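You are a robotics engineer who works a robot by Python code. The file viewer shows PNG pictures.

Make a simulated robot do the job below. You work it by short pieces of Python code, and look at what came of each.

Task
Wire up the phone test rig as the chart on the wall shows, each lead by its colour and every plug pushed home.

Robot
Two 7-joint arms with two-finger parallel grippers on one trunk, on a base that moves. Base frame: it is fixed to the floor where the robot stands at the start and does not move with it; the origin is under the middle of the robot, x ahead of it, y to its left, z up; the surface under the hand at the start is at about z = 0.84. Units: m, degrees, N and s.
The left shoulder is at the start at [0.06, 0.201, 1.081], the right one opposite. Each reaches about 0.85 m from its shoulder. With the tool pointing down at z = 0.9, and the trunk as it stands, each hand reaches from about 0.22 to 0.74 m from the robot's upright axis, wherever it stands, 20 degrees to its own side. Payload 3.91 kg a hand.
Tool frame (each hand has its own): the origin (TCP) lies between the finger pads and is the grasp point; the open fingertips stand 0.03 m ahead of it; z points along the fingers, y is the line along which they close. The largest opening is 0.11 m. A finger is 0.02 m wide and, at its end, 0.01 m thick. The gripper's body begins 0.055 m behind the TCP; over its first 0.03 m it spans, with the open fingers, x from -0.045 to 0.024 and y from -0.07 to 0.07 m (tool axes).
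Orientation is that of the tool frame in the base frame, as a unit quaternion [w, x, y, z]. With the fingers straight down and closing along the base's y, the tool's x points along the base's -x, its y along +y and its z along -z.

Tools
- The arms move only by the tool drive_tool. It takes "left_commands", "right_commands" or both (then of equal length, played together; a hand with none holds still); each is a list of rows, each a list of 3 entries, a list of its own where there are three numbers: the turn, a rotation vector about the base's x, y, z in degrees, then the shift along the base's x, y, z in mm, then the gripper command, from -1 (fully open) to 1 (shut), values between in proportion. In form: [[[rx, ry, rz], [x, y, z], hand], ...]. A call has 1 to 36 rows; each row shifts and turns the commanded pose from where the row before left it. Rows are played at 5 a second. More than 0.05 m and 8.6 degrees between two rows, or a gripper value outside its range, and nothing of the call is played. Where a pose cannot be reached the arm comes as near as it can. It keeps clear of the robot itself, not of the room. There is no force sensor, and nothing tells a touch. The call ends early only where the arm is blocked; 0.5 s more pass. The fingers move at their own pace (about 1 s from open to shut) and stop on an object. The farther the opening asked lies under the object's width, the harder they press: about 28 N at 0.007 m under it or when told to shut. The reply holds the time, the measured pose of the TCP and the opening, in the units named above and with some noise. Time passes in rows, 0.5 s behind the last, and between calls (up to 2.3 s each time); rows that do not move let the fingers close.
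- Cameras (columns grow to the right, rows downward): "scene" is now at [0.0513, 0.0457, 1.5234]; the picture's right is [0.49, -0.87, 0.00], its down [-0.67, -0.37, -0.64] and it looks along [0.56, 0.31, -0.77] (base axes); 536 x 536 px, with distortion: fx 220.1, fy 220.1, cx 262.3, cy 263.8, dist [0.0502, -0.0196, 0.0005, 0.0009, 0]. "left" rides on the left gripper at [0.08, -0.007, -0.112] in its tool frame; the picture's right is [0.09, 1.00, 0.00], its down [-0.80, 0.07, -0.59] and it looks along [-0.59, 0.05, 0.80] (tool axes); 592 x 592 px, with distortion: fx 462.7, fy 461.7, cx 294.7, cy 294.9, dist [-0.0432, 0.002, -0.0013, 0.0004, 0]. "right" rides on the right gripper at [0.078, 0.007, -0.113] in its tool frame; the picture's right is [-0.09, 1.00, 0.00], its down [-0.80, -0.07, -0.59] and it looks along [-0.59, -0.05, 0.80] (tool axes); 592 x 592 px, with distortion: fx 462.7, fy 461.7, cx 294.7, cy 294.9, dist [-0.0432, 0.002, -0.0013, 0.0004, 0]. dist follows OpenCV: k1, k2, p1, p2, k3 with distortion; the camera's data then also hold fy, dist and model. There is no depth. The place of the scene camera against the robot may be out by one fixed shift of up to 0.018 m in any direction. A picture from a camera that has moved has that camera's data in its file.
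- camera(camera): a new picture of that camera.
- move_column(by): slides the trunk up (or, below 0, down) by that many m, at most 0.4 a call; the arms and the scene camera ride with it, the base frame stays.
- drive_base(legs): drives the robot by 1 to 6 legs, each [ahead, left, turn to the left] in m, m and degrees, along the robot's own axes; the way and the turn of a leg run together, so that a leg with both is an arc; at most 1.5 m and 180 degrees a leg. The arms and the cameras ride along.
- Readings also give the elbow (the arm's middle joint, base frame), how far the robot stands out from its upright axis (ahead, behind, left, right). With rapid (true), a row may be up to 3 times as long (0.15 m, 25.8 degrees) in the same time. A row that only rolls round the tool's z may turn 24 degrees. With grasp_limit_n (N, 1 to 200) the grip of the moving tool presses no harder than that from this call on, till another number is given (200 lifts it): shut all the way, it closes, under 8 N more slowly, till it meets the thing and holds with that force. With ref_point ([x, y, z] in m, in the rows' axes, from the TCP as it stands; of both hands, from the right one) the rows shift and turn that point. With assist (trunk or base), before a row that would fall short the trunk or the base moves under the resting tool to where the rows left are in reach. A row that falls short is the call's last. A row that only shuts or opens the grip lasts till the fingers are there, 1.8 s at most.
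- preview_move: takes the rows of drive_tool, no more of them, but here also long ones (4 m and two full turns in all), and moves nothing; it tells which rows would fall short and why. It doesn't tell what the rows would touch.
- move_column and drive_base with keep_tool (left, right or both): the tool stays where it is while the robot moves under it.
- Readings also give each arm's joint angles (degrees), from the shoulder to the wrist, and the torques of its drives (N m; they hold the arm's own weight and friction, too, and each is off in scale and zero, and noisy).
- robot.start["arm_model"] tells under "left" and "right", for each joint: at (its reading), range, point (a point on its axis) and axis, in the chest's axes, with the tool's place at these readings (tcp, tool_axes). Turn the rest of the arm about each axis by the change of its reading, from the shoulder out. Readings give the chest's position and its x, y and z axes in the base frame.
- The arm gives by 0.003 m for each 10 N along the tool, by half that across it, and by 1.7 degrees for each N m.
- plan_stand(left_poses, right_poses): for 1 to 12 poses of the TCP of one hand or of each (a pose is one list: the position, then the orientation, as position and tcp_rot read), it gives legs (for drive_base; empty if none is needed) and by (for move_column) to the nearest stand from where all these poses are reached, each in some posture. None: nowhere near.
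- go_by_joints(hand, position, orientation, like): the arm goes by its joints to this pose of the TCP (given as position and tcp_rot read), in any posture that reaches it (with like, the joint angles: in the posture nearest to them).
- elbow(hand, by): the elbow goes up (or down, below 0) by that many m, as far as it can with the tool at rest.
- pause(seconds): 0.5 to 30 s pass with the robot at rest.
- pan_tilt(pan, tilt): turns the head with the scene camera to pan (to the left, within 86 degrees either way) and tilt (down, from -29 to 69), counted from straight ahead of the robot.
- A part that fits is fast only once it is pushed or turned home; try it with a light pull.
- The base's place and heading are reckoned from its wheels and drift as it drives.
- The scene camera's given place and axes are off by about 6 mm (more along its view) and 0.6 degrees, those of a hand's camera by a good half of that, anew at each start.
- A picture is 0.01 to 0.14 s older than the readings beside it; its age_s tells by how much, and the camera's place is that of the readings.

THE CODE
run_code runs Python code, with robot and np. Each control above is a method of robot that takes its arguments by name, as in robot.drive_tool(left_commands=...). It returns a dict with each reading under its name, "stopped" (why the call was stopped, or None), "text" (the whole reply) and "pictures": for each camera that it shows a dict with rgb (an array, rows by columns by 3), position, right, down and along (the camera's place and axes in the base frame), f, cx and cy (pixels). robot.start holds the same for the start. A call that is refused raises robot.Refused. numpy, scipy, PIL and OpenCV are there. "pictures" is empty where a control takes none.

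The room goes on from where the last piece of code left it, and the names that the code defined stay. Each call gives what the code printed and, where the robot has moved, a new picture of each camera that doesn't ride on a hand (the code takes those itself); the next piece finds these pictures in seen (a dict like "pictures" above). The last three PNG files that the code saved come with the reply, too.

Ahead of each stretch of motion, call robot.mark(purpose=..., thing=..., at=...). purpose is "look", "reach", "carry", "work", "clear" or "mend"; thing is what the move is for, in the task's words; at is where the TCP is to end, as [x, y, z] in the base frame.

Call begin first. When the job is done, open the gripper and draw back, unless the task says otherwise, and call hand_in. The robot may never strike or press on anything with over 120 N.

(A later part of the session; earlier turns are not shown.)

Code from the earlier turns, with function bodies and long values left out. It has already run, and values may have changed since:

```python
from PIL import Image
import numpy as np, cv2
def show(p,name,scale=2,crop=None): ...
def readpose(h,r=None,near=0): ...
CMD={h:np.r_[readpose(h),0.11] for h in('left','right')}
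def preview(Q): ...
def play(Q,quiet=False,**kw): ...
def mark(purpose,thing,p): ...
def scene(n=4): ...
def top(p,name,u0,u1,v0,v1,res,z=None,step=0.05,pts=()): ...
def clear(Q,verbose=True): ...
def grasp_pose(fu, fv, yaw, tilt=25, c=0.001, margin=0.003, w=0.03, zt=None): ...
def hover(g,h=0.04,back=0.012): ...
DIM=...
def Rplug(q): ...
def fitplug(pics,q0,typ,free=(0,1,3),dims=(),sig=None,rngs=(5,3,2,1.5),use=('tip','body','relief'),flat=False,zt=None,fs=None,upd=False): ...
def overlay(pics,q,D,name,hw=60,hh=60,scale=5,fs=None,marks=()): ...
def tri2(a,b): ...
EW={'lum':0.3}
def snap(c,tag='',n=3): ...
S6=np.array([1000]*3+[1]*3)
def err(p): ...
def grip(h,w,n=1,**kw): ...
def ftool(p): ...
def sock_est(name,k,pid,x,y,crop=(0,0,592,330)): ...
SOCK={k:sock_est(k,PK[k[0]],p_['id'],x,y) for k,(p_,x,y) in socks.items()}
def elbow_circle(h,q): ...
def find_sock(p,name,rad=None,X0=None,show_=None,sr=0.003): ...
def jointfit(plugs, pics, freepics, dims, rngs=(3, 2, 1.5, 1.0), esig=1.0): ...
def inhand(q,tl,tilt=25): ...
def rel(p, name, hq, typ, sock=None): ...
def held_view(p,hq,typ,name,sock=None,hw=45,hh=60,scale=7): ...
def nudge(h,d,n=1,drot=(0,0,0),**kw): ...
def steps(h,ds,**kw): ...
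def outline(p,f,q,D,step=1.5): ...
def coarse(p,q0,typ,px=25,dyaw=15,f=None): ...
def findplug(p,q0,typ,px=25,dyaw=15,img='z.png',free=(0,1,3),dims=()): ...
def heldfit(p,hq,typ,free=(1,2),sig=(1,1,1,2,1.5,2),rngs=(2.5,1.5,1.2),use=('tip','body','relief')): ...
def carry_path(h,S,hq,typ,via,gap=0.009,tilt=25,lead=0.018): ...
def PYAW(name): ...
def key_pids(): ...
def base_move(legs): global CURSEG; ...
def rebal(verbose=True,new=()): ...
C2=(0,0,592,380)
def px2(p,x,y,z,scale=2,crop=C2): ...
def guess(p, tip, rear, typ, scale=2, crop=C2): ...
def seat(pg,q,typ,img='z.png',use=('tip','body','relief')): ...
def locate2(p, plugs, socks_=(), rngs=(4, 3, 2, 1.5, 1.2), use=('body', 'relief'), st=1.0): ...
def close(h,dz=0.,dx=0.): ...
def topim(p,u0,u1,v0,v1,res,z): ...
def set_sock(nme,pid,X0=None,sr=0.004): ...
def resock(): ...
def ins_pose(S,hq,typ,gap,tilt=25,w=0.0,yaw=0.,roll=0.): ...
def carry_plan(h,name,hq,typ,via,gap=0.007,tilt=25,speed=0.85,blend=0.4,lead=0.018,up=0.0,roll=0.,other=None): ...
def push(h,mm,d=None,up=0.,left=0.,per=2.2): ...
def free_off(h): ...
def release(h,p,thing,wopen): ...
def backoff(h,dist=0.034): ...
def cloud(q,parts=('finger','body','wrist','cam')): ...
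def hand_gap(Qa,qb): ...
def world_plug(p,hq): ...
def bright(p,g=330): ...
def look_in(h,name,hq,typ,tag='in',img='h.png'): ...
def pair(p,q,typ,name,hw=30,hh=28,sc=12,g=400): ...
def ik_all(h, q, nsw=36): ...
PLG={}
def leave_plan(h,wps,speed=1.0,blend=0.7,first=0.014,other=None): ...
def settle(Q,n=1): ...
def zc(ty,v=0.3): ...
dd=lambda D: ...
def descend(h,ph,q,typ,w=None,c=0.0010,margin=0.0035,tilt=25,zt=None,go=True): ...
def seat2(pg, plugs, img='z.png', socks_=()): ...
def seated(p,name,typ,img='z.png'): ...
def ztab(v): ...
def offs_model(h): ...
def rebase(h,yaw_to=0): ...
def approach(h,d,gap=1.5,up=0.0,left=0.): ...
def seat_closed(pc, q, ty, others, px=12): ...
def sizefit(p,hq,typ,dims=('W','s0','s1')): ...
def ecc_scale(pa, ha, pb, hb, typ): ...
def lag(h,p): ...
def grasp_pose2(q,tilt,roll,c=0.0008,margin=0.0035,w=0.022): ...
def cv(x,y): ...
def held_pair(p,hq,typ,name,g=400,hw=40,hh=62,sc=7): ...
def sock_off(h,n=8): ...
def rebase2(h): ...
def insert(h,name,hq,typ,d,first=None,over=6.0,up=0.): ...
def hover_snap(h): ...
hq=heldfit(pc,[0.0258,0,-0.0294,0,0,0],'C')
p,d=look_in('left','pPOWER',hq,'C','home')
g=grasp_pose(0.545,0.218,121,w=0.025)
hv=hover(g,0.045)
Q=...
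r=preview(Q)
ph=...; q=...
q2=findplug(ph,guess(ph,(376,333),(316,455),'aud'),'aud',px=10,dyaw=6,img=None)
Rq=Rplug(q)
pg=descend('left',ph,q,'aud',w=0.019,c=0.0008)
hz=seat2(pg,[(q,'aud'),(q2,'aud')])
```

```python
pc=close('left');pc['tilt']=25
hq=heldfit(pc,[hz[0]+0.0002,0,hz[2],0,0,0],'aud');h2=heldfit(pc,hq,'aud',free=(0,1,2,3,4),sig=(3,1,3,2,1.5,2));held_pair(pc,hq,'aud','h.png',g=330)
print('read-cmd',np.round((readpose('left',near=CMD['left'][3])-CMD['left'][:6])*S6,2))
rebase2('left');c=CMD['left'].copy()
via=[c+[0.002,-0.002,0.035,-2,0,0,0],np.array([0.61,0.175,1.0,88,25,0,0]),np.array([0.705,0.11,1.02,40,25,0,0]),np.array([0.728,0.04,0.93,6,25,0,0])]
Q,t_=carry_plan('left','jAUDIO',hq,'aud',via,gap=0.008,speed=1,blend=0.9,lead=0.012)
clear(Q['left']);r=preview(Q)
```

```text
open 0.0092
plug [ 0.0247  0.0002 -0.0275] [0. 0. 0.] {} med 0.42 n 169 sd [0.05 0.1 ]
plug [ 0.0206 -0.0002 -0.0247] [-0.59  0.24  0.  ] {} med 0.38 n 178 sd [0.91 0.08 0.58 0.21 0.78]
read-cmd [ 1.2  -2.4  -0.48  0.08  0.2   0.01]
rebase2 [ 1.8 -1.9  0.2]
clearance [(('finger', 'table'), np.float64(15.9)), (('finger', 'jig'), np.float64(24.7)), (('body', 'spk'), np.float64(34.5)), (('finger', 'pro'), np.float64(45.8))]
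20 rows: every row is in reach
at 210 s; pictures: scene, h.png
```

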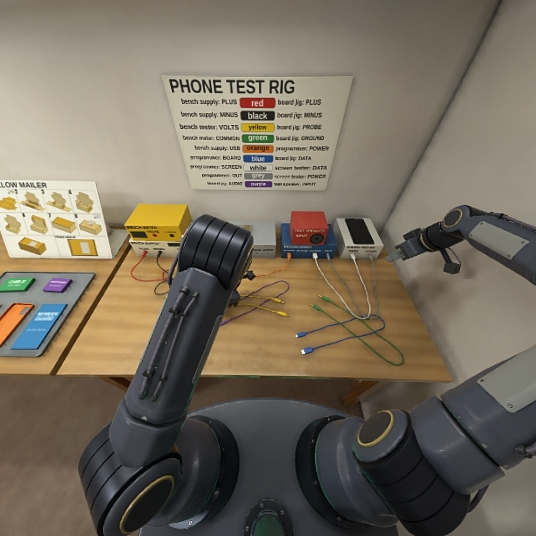

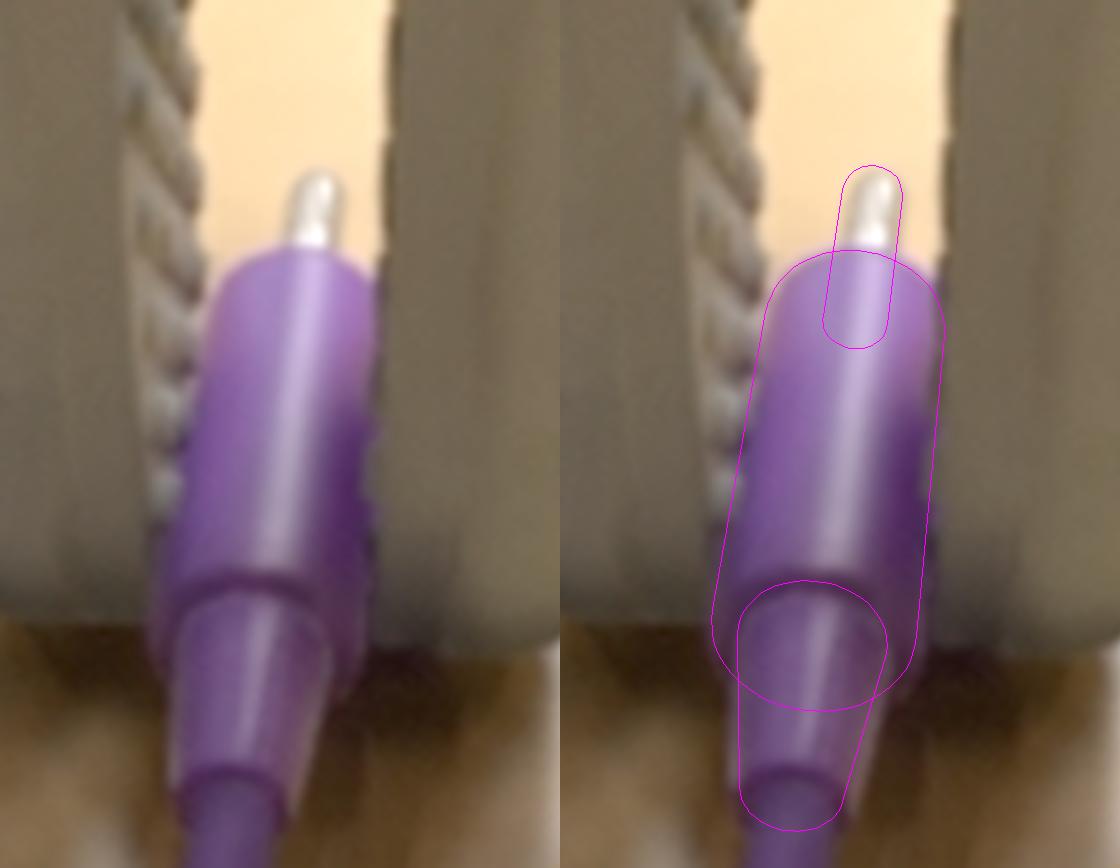

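```python
DIM['aud'].update(W=9.9,s0=7.2,s1=5.0);hq=heldfit(pc,[0.0247,0,-0.0275,0,0,0],'aud')
mark('carry','purple plug to board jig AUDIO',t_+[0.0216,0,0,0,0,0,0])
play(Q)
p,d=look_in('left','jAUDIO',hq,'aud','pre');show(p,'s.png',2,C2)
h2=heldfit(p,hq,'aud',free=(1,2,3,4));S_,sc_=find_sock(p,'jAUDIO');print(np.round((S_-SOCK['jAUDIO'])*1000,2),sc_)
seated(p,'pPOWER','C')
```

```text
plug [ 0.0247  0.0002 -0.0278] [0. 0. 0.] {} med 0.45 n 172 sd [0.04 0.1 ]
t 213.9 left read [ 0.7611  0.0277  0.8966 -0.4542 25.3722  0.3821] cmd [ 0.7609  0.0279  0.8996 -0.3157 25.      0.      0.    ] open 0.0092 q [-26.6, 68.0, -9.8, 62.8, -31.2, 36.9, 41.9]
locate 111 15 rms 0.15 e [0.17 1.09 1.37] [ 0.023 -0.024  0.025]
tip-socket: in -7.22 left 0.29 up -0.86 angles [-0.28  0.26  0.31]
  minus cmd [ 0.69  0.1  -0.74  0.03  0.26  0.31] torq [-7.08, -19.32, 0.67, -5.78, -0.03, -0.25, 0.15] open 0.0092 t 213.9
plug [ 0.0247  0.0004 -0.0277] [ 0.71 -1.25  0.  ] {} med 0.25 n 146 sd [0.09 0.09 0.21 0.47]
[0.   0.24 0.1 ] 0.918
plug [ 0.8086 -0.059   0.8721] [4.54 5.52 0.  ] {} med 0.58 n 168 sd [0.2  0.41 0.48]
pPOWER face - panel 1.96 mm yaw 4.5 pitch 5.5
at 214 s; pictures: scene, h.png, s.png, z.png
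```

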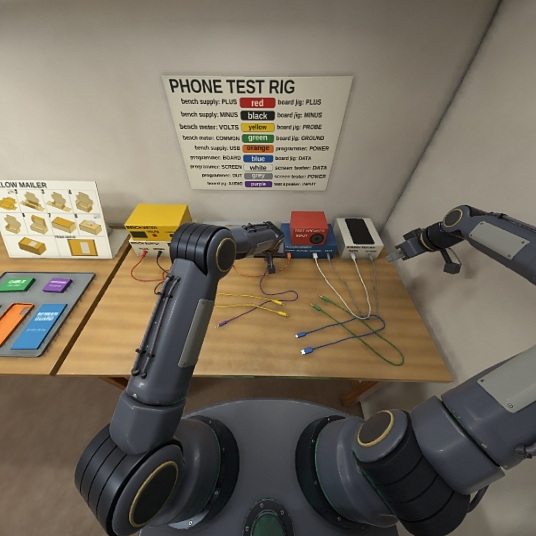

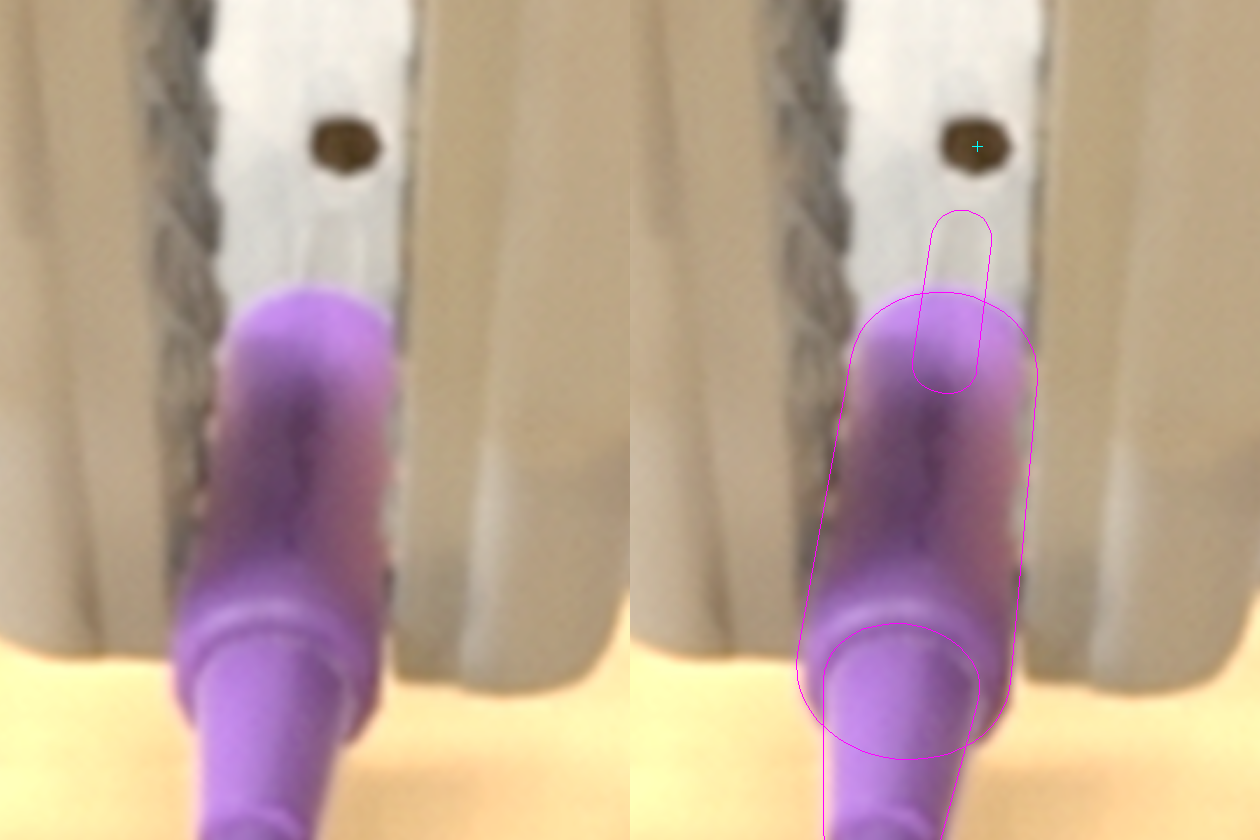

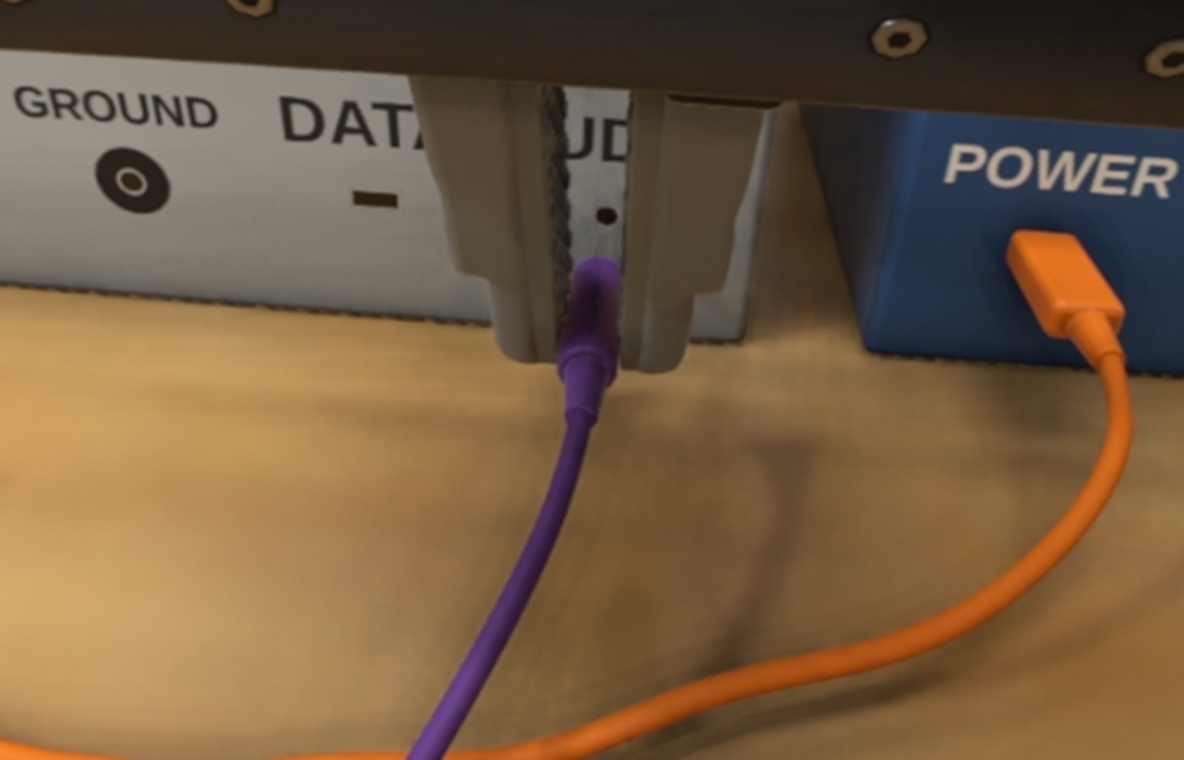

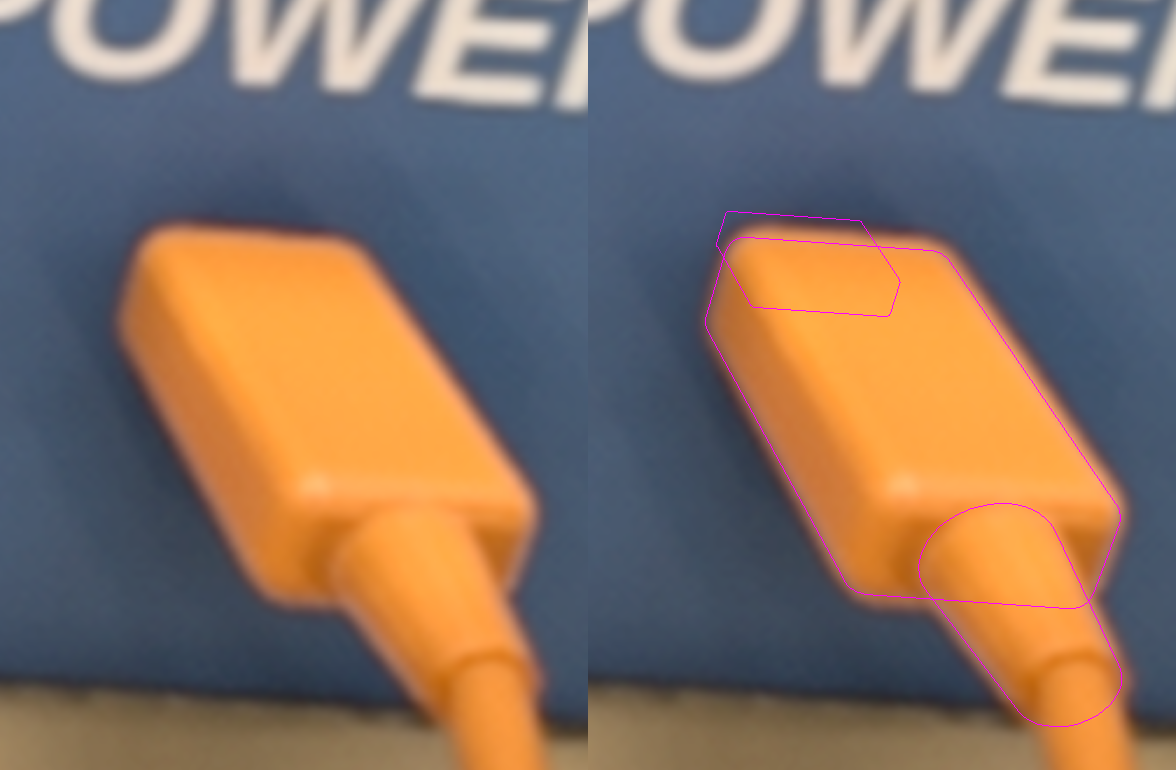

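```python
SOCK['jAUDIO']+=[0,0.0002,0.0001];hq=np.array([0.0247,0.0,-0.0276,0,0,0]);d=rel(p,'jAUDIO',hq,'aud')
approach('left',d*[1,0.8,0.9]+[0,0.3,0],gap=2.3)
p,d=look_in('left','jAUDIO',hq,'aud','near')
```

```text
tip-socket: in -7.22 left -0.11 up -0.73 angles [-0.28  0.26  0.31]
locate 112 14 rms 0.12 e [0.7  0.3  1.53] [ 0.156 -0.047 -0.072]
tip-socket: in -2.69 left 0.26 up -0.04 angles [-0.32  0.34  0.31]
  minus cmd [ 0.26  0.7  -0.77 -0.    0.34  0.31] torq [-6.95, -19.8, 0.73, -5.31, -0.06, -0.42, 0.16] open 0.0092 t 214.7
at 215 s; pictures: scene, h.png
```

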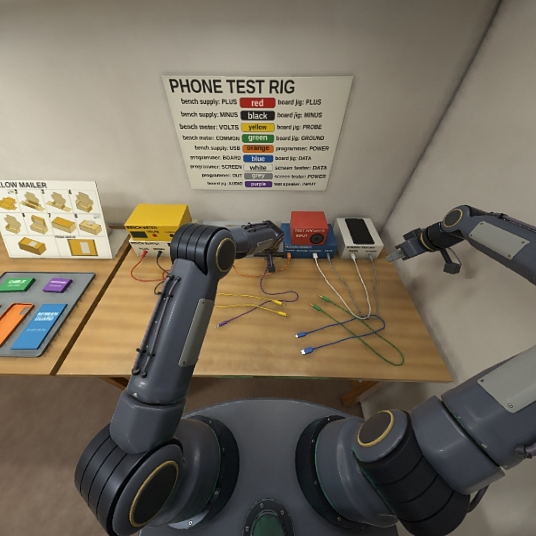

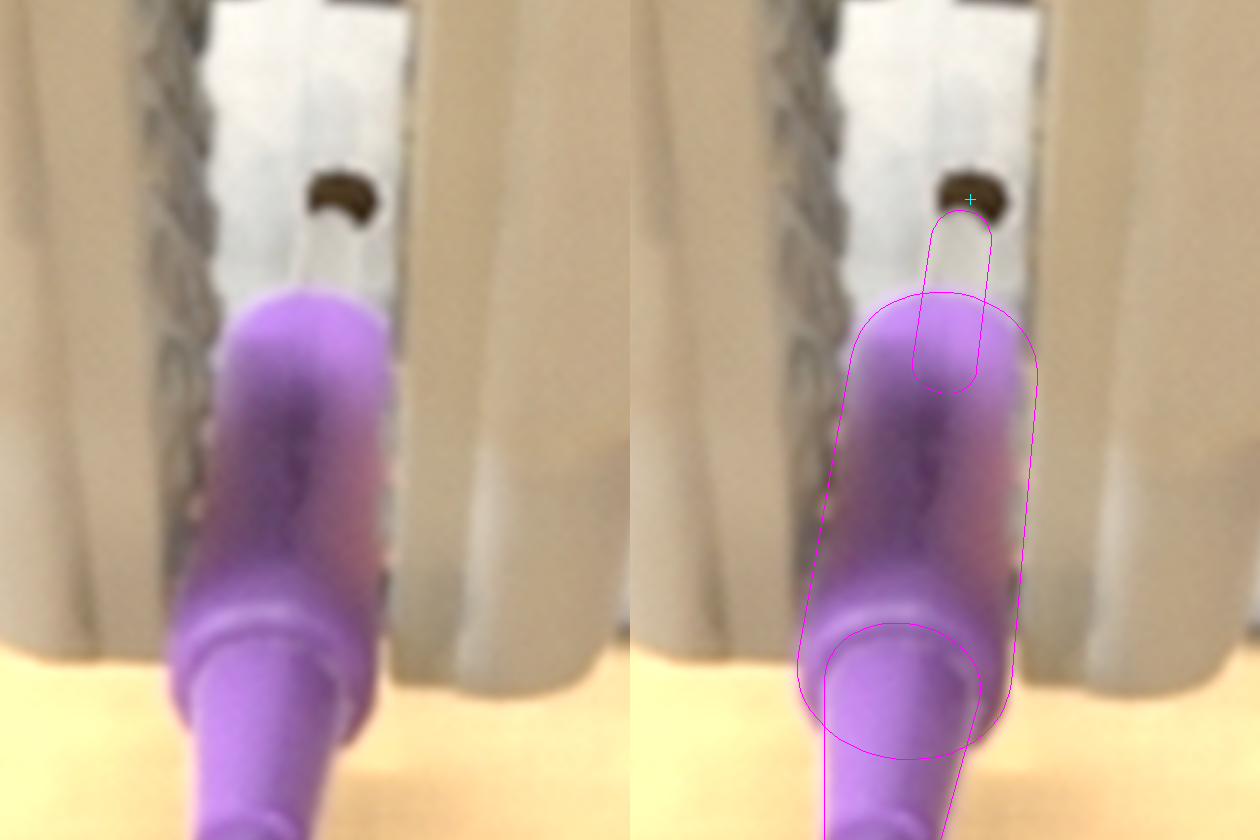

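```python
p,d=insert('left','jAUDIO',hq,'aud',d+[0,0.2,0],over=5.5)
```

```text
locate 113 19 rms 0.14 e [-0.44  1.31  1.06] [ 0.023 -0.025 -0.023]
tip-socket: in 6.63 left -0.22 up -0.41 angles [-0.42 -0.09  0.32]
  minus cmd [ 0.09  0.74 -0.89 -0.1  -0.09  0.32] torq [-6.18, -20.81, -0.23, -6.1, -0.43, -0.77, 0.22] open 0.0088 t 216.3
lag 0.16714253141558721
locate 114 18 rms 0.18 e [0.96 1.33 1.08] [-0.009 -0.042 -0.013]
tip-socket: in 14.77 left -0.21 up -0.47 angles [-0.45 -0.84  0.31]
  minus cmd [-3.7   0.78 -0.45 -0.13 -0.84  0.31] torq [-4.99, -23.77, -1.14, -9.72, -1.1, -2.11, 0.18] open 0.0088 t 217.7
lag 3.958700846813712
at 218 s; pictures: scene, z.png, h.png
```

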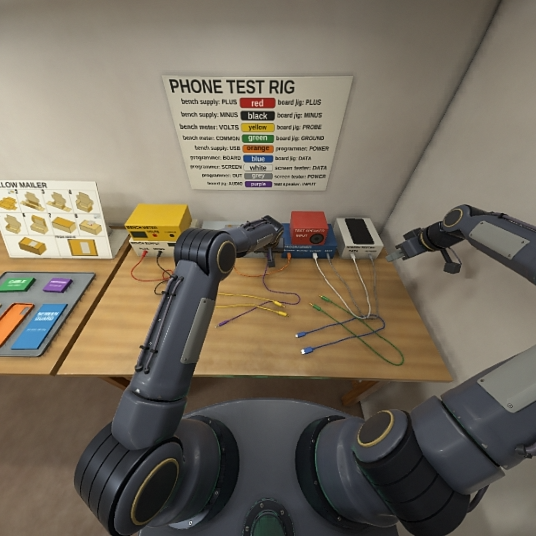

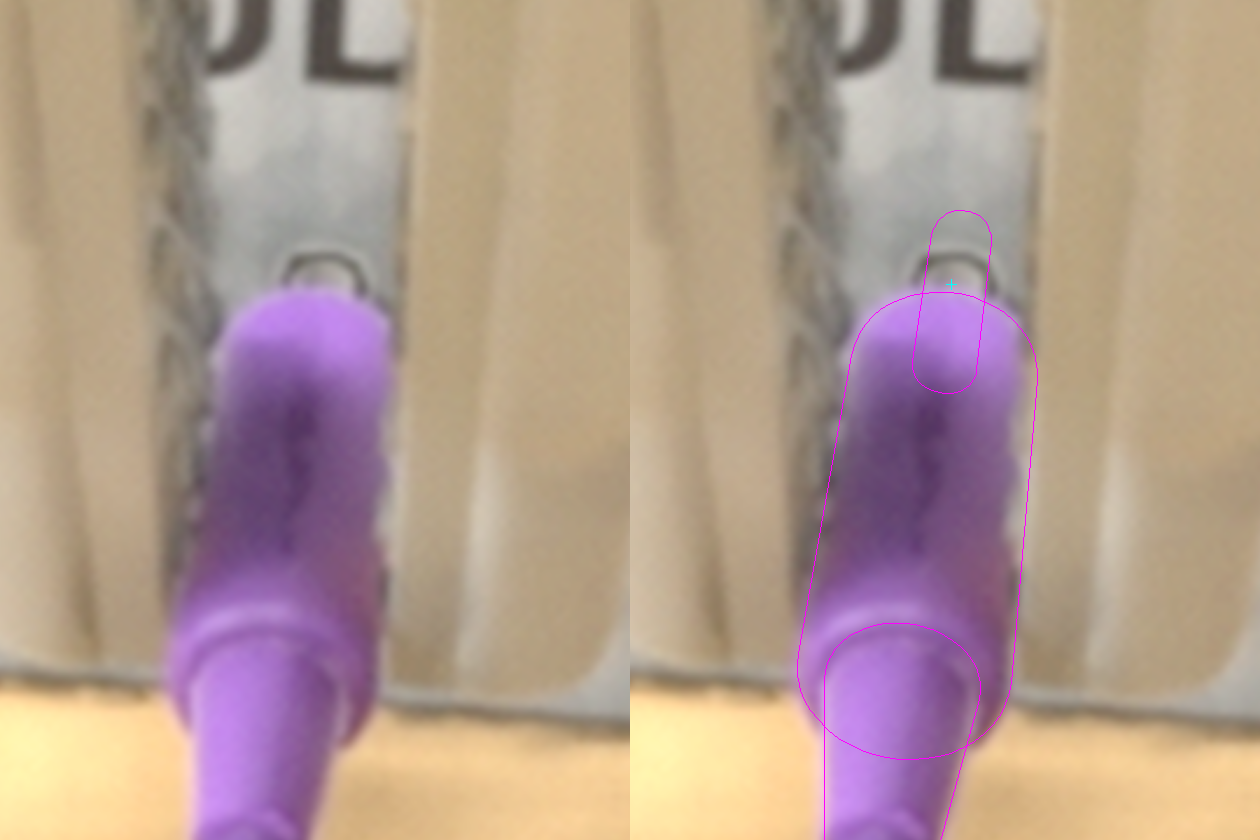

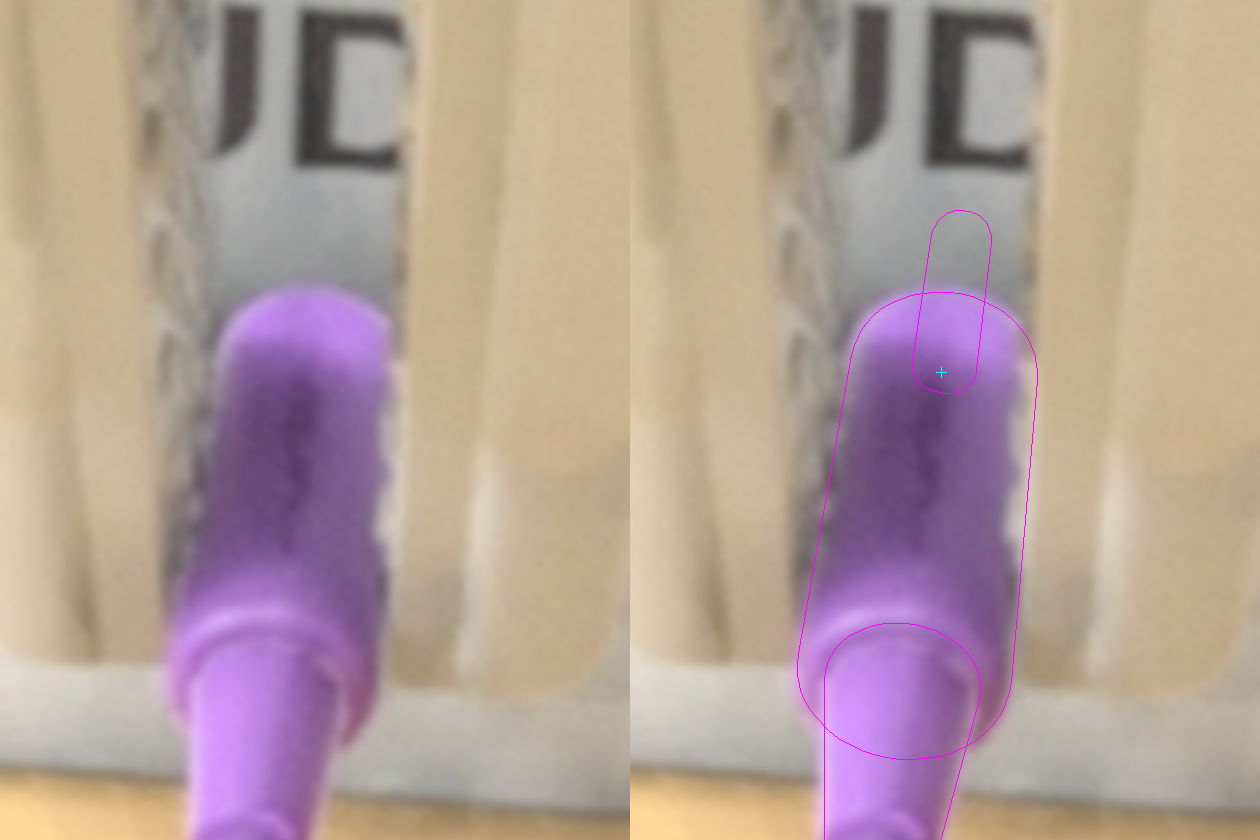

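```python
steps('left',[[1.6,0,0]])
p,d=look_in('left','jAUDIO',hq,'aud','home',img=None);print('lag',lag('left',p))
ps=scene(5);top(ps,'t.png',0.42,0.80,-0.3,0.35,0.0006)
```

```text
locate 115 18 rms 0.18 e [0.99 1.32 1.07] [-0.013 -0.042 -0.016]
tip-socket: in 14.78 left -0.20 up -0.49 angles [-0.38 -0.92  0.37]
  minus cmd [-5.26  0.72 -0.42 -0.07 -0.92  0.37] torq [-5.96, -23.62, -1.0, -10.07, -1.07, -2.57, 0.18] open 0.0088 t 218.1
lag 5.516684019841178
at 218 s; pictures: scene, t.png
```

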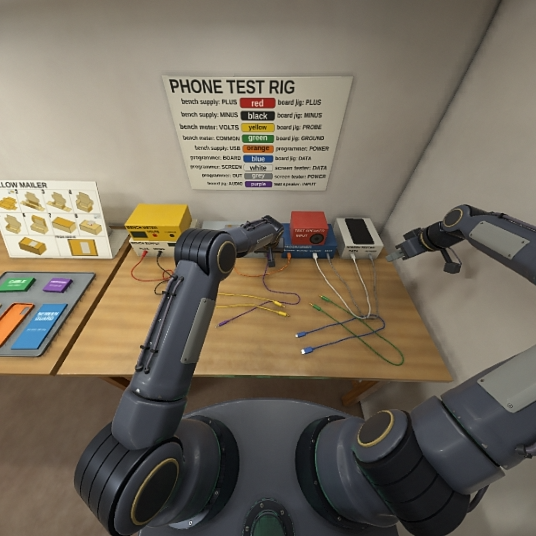

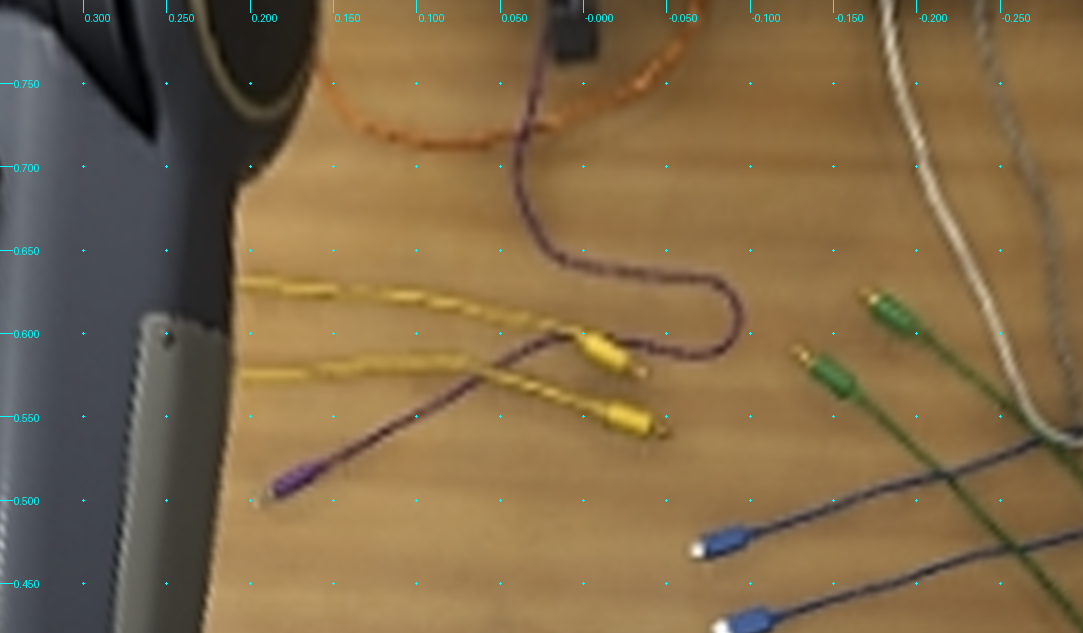

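```python
release('left',p,'purple plug in board jig AUDIO',0.024)
g=grasp_pose(0.537,-0.037,-104,w=0.024);hv=hover(g,0.045)
Q=leave_plan('left',[np.array([0.72,0.025,0.97,-16,25,0,0.024]),np.array([0.585,0.008,0.96,-85,25,0,0.024]),hv],speed=1.05,blend=0.9);clear(Q['left']);r=preview(Q)
if 'every row' in r['text']:
    mark('reach','yellow lead, first plug',g);play(Q)
    ph=hover_snap('left');show(ph,'h.png',2,C2)
    q=findplug(ph,np.array([0.537,-0.037,zc('ban',0),-104,0,0]),'ban',px=30,dyaw=15)
```

```text
clearance [(('finger', 'jig'), np.float64(8.6)), (('body', 'spk'), np.float64(23.8)), (('finger', 'pro'), np.float64(26.7)), (('finger', 'table'), np.float64(40.6))]
16 rows: every row is in reach
t 222.5 left read [   0.544    -0.0011    0.919  -103.9454   24.9206    0.2922] cmd [   0.5459   -0.0013    0.9178 -104.       25.        0.        0.024 ] open 0.0238 q [4.8, 56.4, 37.9, 96.2, -36.7, 44.7, -54.9]
locate: no features
tool [   0.5428   -0.0037    0.9187 -103.9563   24.944     0.1677] minus cmd [-3.07 -2.39  0.88  0.04 -0.06  0.17] open 0.0238
coarse [   0.5329   -0.0353    0.8458 -110.        0.        0.    ] 3.56
plug [ 0.5327 -0.0352  0.8458] [-108.83    0.      0.  ] {} med 0.26 n 180 sd [0.06 0.11 0.2 ]
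at 223 s; pictures: scene, h.png, z.png
```

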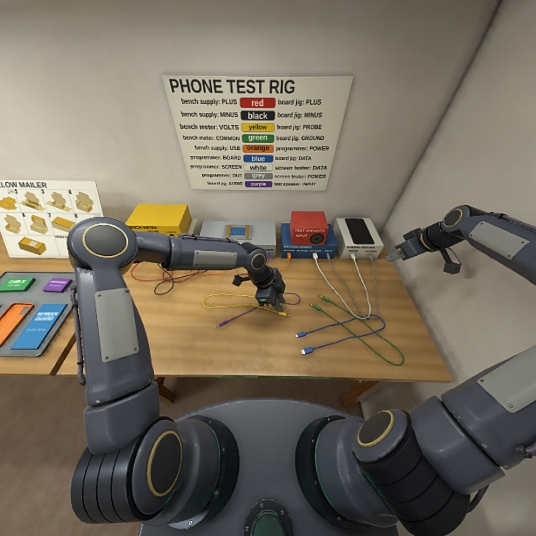

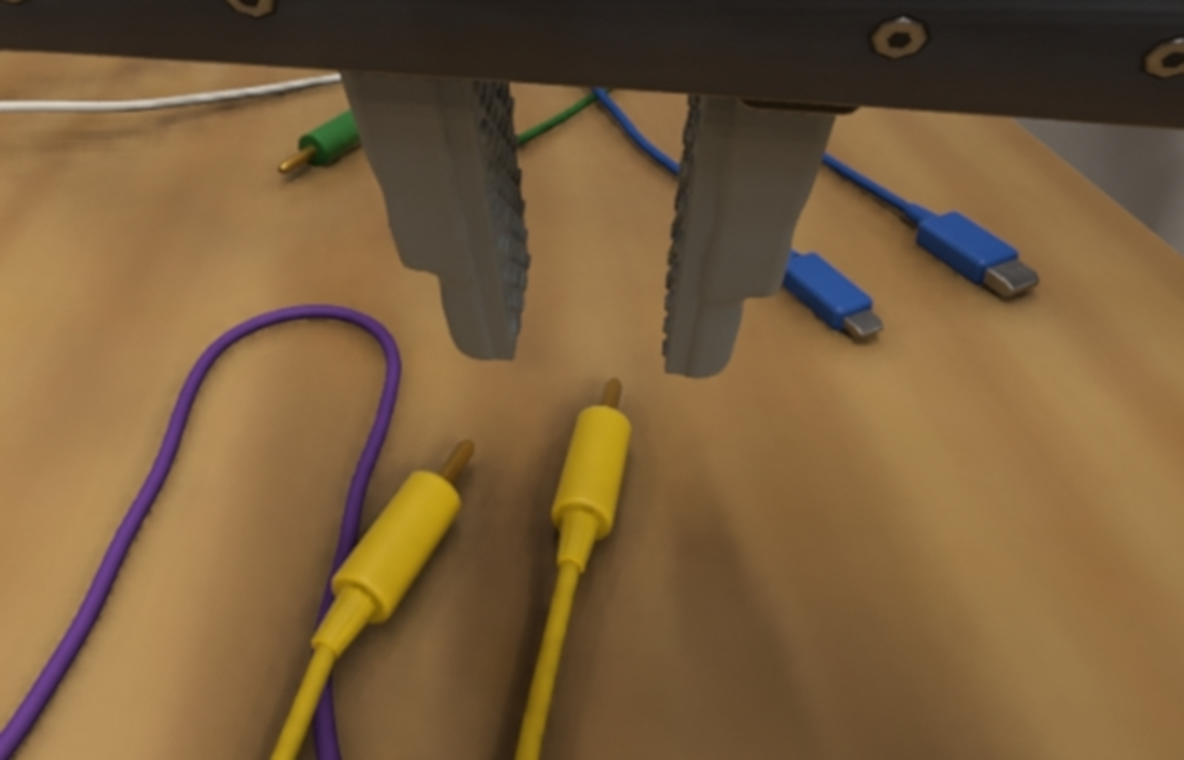

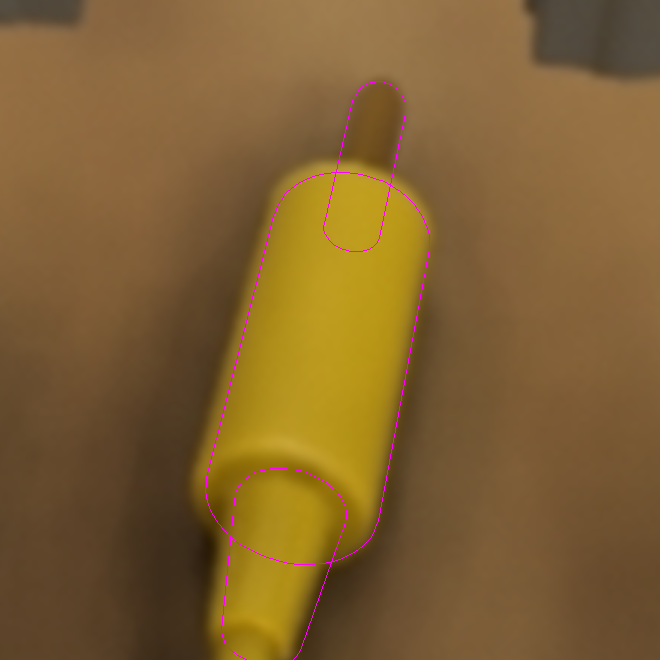

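```python
EW.update(ch=0.5,rgb=0.6)
q,D_=fitplug([ph],q,'ban',free=(0,1,3),dims=('W','L','l'),rngs=(4,3,2,1.5));overlay([ph],q,D_,'z.png',55,55,6)
q,_=fitplug([ph],q,'ban',free=(0,1,3),rngs=(3,2,1.5))
qy1=findplug(ph,guess(ph,(468,441),(357,600),'ban'),'ban',px=8,dyaw=6,img=None);qy1,_=fitplug([ph],qy1,'ban',free=(0,1,2,3,4),rngs=(3,2,1.5))
EW.update(ch=0.9,rgb=0.25)
qbA=findplug(ph,guess(ph,(1022,284),(928,226),'A'),'A',px=8,dyaw=9,img=None)
qbC=findplug(ph,guess(ph,(872,330),(795,265),'C'),'C',px=8,dyaw=9,img=None)
Image.fromarray(np.hstack([overlay([ph],a,DIM[t],None,50,55,3.6) for a,t in((q,'ban'),(qy1,'ban'),(qbA,'A'),(qbC,'C'))])).save('h.png')
print(np.round(Rplug(q).T@(qy1[:3]+Rplug(qy1)[:,0]*0.0145-q[:3])*1000,1))
```

```text
plug [ 0.5327 -0.036   0.8458] [-109.49    0.      0.  ] {'W': np.float64(11.88), 'L': np.float64(26.9), 'l': np.float64(13.88)} med 0.06 n 188 sd [0.05 0.09 0.13 0.06 0.23 0.26]
plug [ 0.5327 -0.0362  0.8458] [-109.52    0.      0.  ] {} med 0.34 n 178 sd [0.07 0.1  0.2 ]
length 41.5
coarse [   0.5693   -0.0216    0.8459 -120.3646    0.        0.    ] 3.84
plug [ 0.5692 -0.0218  0.8459] [-121.14    0.      0.  ] {} med 0.33 n 229 sd [0.06 0.07 0.18]
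plug [ 0.5691 -0.0155  0.8523] [-119.48   -2.96    0.  ] {} med 0.12 n 238 sd [0.05 0.37 0.38 0.32 0.6 ]
length 34.2
coarse [  0.4098  -0.0837   0.8444 105.1134   0.       0.    ] 4.5
plug [ 0.4102 -0.0837  0.8444] [106.49   0.     0.  ] {} med 0.30 n 142 sd [0.13 0.11 0.5 ]
length 32.1
coarse [  0.46    -0.0686   0.8436 104.5041   0.       0.    ] 4.21
plug [ 0.4602 -0.0686  0.8436] [107.1   0.    0. ] {} med 0.20 n 75 sd [0.12 0.15 0.65]
[-17.4  25.    5.8]
at 223 s; pictures: z.png, h.png
```

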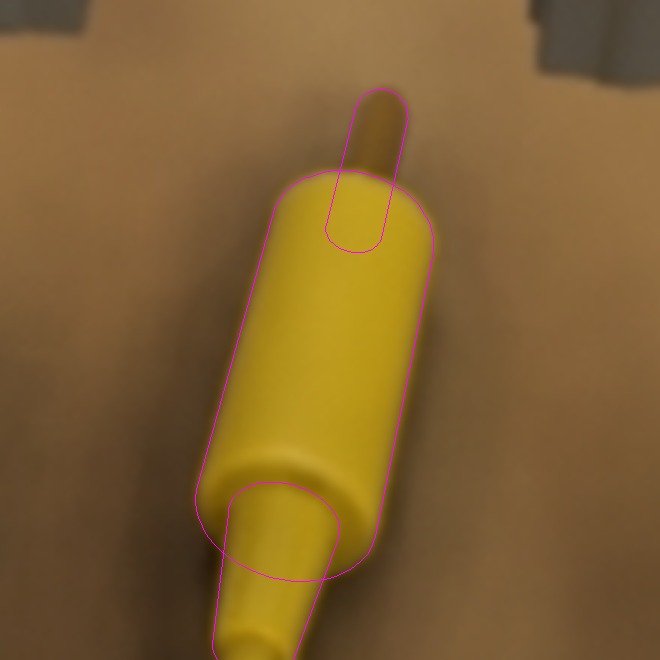

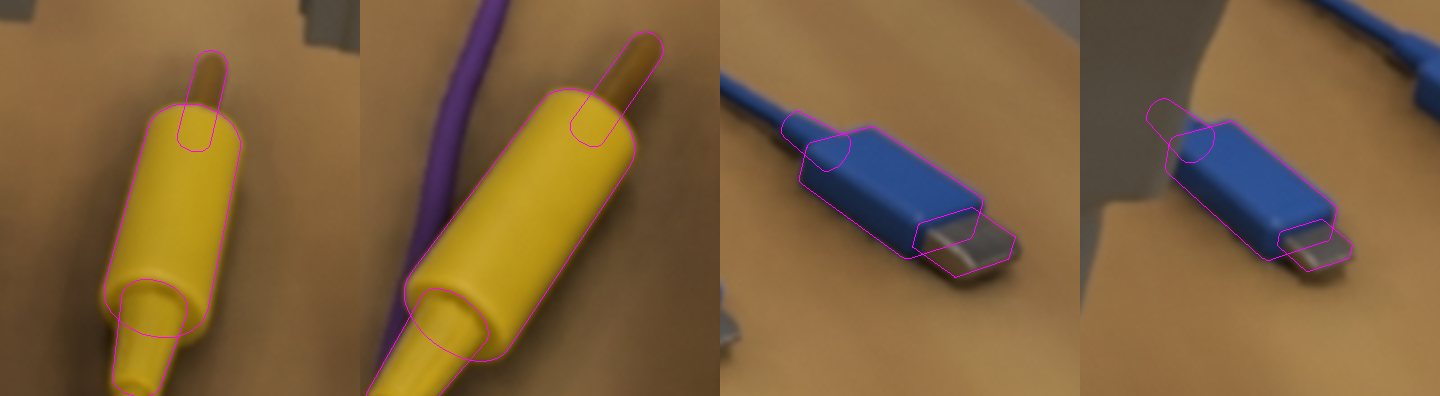

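```python
EW.update(ch=0.5,rgb=0.6)
DIM['banY']=dict(DIM['ban'],W=11.85,L=26.6,l=14.1,s0=7.6,s1=5.3)
q,_=fitplug([ph],q,'banY',free=(0,1,3),rngs=(3,2,1.5))
qy1=findplug(ph,guess(ph,(468,441),(357,600),'ban'),'banY',px=8,dyaw=6,img=None)
PLG.update(y2=q.copy(),y1=qy1.copy(),bA=qbA.copy(),bC=qbC.copy())
pg=descend('left',ph,q,'banY',w=0.024,c=0.0011)
hz=seat2(pg,[(q,'banY'),(qbC,'C')]);show(pg,'h.png',2,C2)
```

```text
plug [ 0.5327 -0.036   0.8458] [-109.48    0.      0.  ] {} med 0.09 n 181 sd [0.05 0.08 0.14]
length 41.5
coarse [   0.5689   -0.0215    0.8459 -120.3646    0.        0.    ] 4.0
plug [ 0.5692 -0.0217  0.8459] [-120.95    0.      0.  ] {} med 0.11 n 235 sd [0.04 0.05 0.13]
clearance [(('finger', 'table'), np.float64(1.0)), (('cam', 'table'), np.float64(69.9)), (('body', 'table'), np.float64(72.1)), (('wrist', 'table'), np.float64(96.5))]
locate: no features
tool [   0.5414   -0.0116    0.8711 -109.2956   24.8978   -0.131 ] minus cmd [ 0.29  0.67 -1.74  0.18 -0.1  -0.13] open 0.0238
read-cmd [ 3.    2.75 -2.9   0.03  0.   -0.16] q [4.3, 63.4, 35.9, 93.4, -39.5, 43.6, -60.0] torq [-5.36, -16.38, 4.29, -1.65, 0.23, -0.11, 0.17]
shift [ 0.21  0.71 -0.04]
tool [   0.5419   -0.0142    0.871  -109.2956   24.8978   -0.131 ] minus cmd [ 0.74 -1.93 -1.78  0.18 -0.1  -0.13] open 0.0238
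inhand [ 0.0237 -0.0014 -0.0252 -0.1847  0.1018  0.1314] tip clearance -0.7 margin 2.0
at 224 s; pictures: scene, z.png, h.png
```

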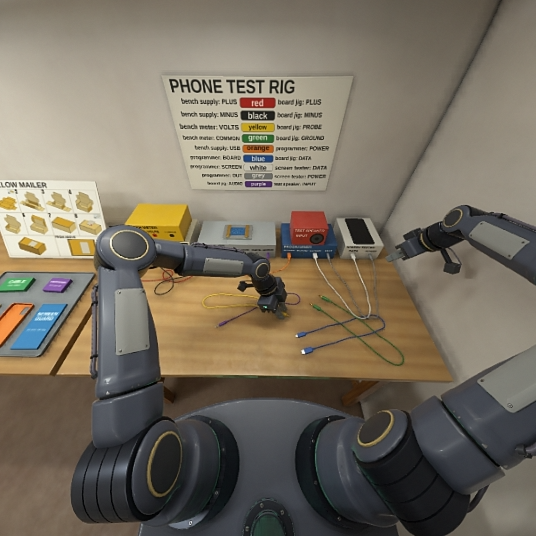

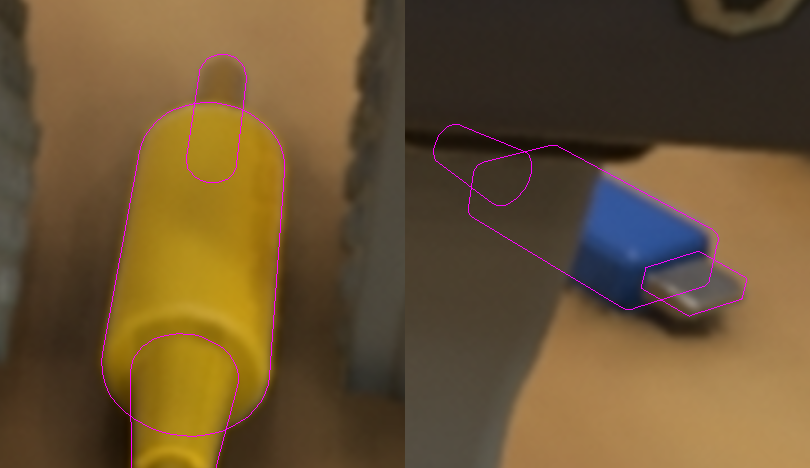

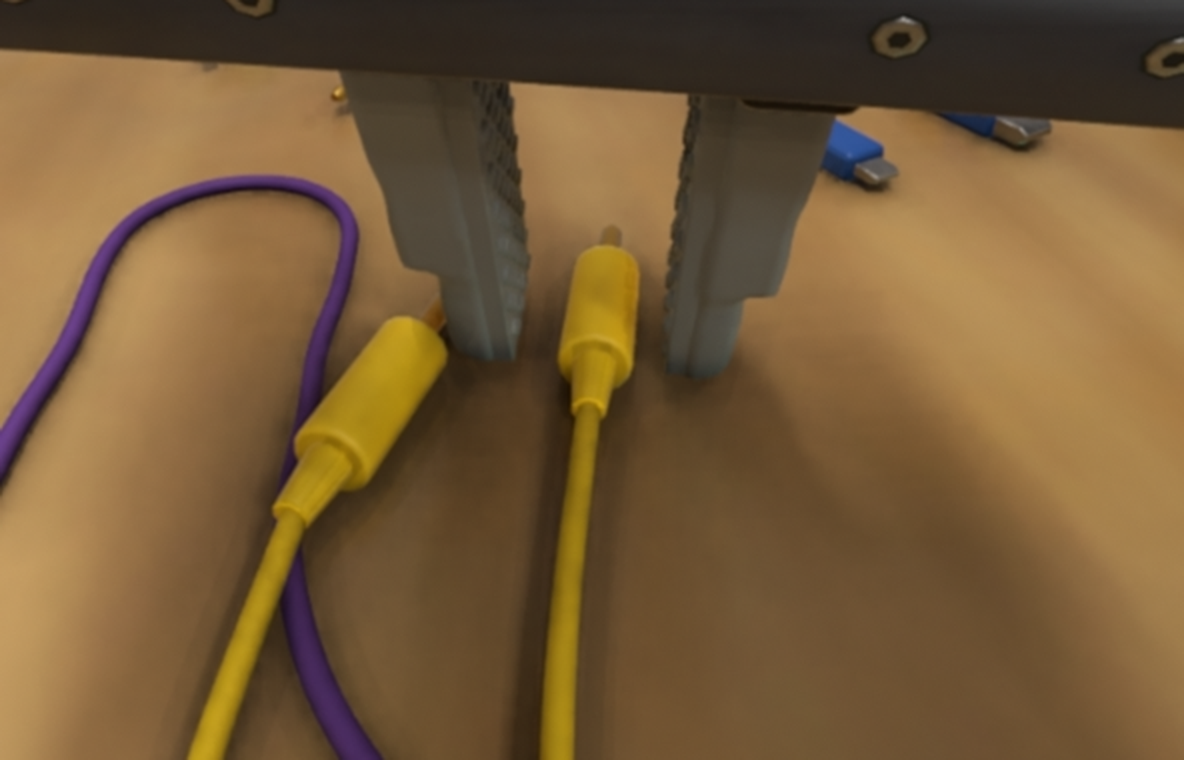

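```python
hz=seat2(pg,[(q,'banY'),(qy1,'banY')]);print(ph['rd']['left_joint torques'],pg['rd']['left_joint torques'])
```

```text
shift [0.75 2.3  1.2 ]
tool [   0.5425   -0.0125    0.8722 -109.2956   24.8978   -0.131 ] minus cmd [ 1.33 -0.24 -0.58  0.18 -0.1  -0.13] open 0.0238
inhand [ 0.0255 -0.0014 -0.0264 -0.1847  0.1018  0.1314] tip clearance 0.5 margin 3.8
[-6.22, -15.95, 4.67, -2.49, 0.35, -0.3, 0.21] [-5.36, -16.38, 4.29, -1.65, 0.23, -0.11, 0.17]
at 224 s; pictures: z.png
```

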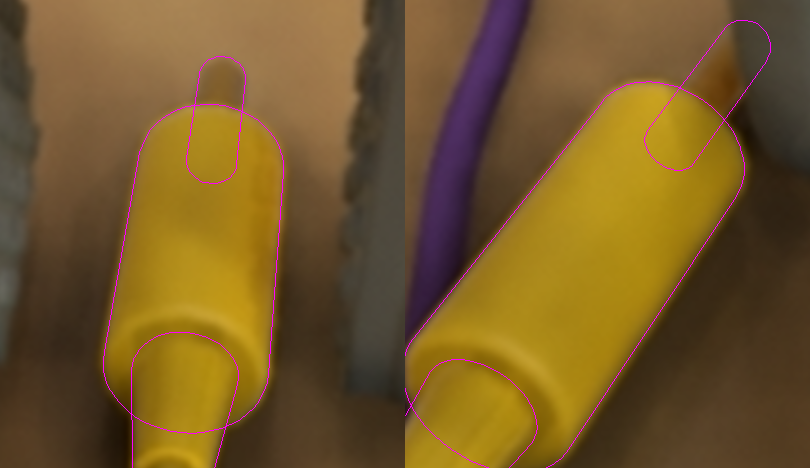

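```python
pc=close('left');pc['tilt']=25
hq=heldfit(pc,[0.025,0,-0.0262,0,0,0],'banY');h2=heldfit(pc,hq,'banY',free=(0,1,2,3,4),sig=(3,1,3,2,1.5,2));held_pair(pc,hq,'banY','h.png',g=300)
print('read-cmd',np.round((readpose('left',near=CMD['left'][3])-CMD['left'][:6])*S6,2))
rebase2('left');c=CMD['left'].copy()
via=[c+[0.0,0.003,0.04,2,0,0,0],np.array([0.555,0.15,1.01,-75,25,0,0]),np.array([0.615,0.42,1.09,-25,25,0,0]),np.array([0.68,0.615,1.115,5,25,0,0]),np.array([0.72,0.49,1.02,0,25,0,0])]
Q,t_=carry_plan('left','mVOLTS',hq,'banY',via,gap=0.008,speed=1,blend=0.7,lead=0.012)
clear(Q['left']);r=preview(Q);print(max(np.linalg.norm(x[:3]+[-0.01,0,-0.027]-[0.588,0.009,0.845]) for x in Q['left']))
```

```text
open 0.0106
plug [ 0.025   0.0001 -0.0261] [0. 0. 0.] {} med 0.28 n 181 sd [0.03 0.1 ]
plug [ 0.0263  0.0003 -0.0272] [ 0.43 -0.17  0.  ] {} med 0.24 n 177 sd [0.68 0.06 0.46 0.15 0.56]
read-cmd [ 2.63  2.37 -1.7   0.05 -0.08 -0.08]
rebase2 [ 3.4  3.  -1.3]
clearance [(('finger', 'table'), np.float64(14.4)), (('finger', 'met'), np.float64(24.8)), (('finger', 'sup'), np.float64(44.9)), (('body', 'met'), np.float64(58.7))]
24 rows: every row is in reach
0.6266609555624246
at 225 s; pictures: scene, h.png
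```

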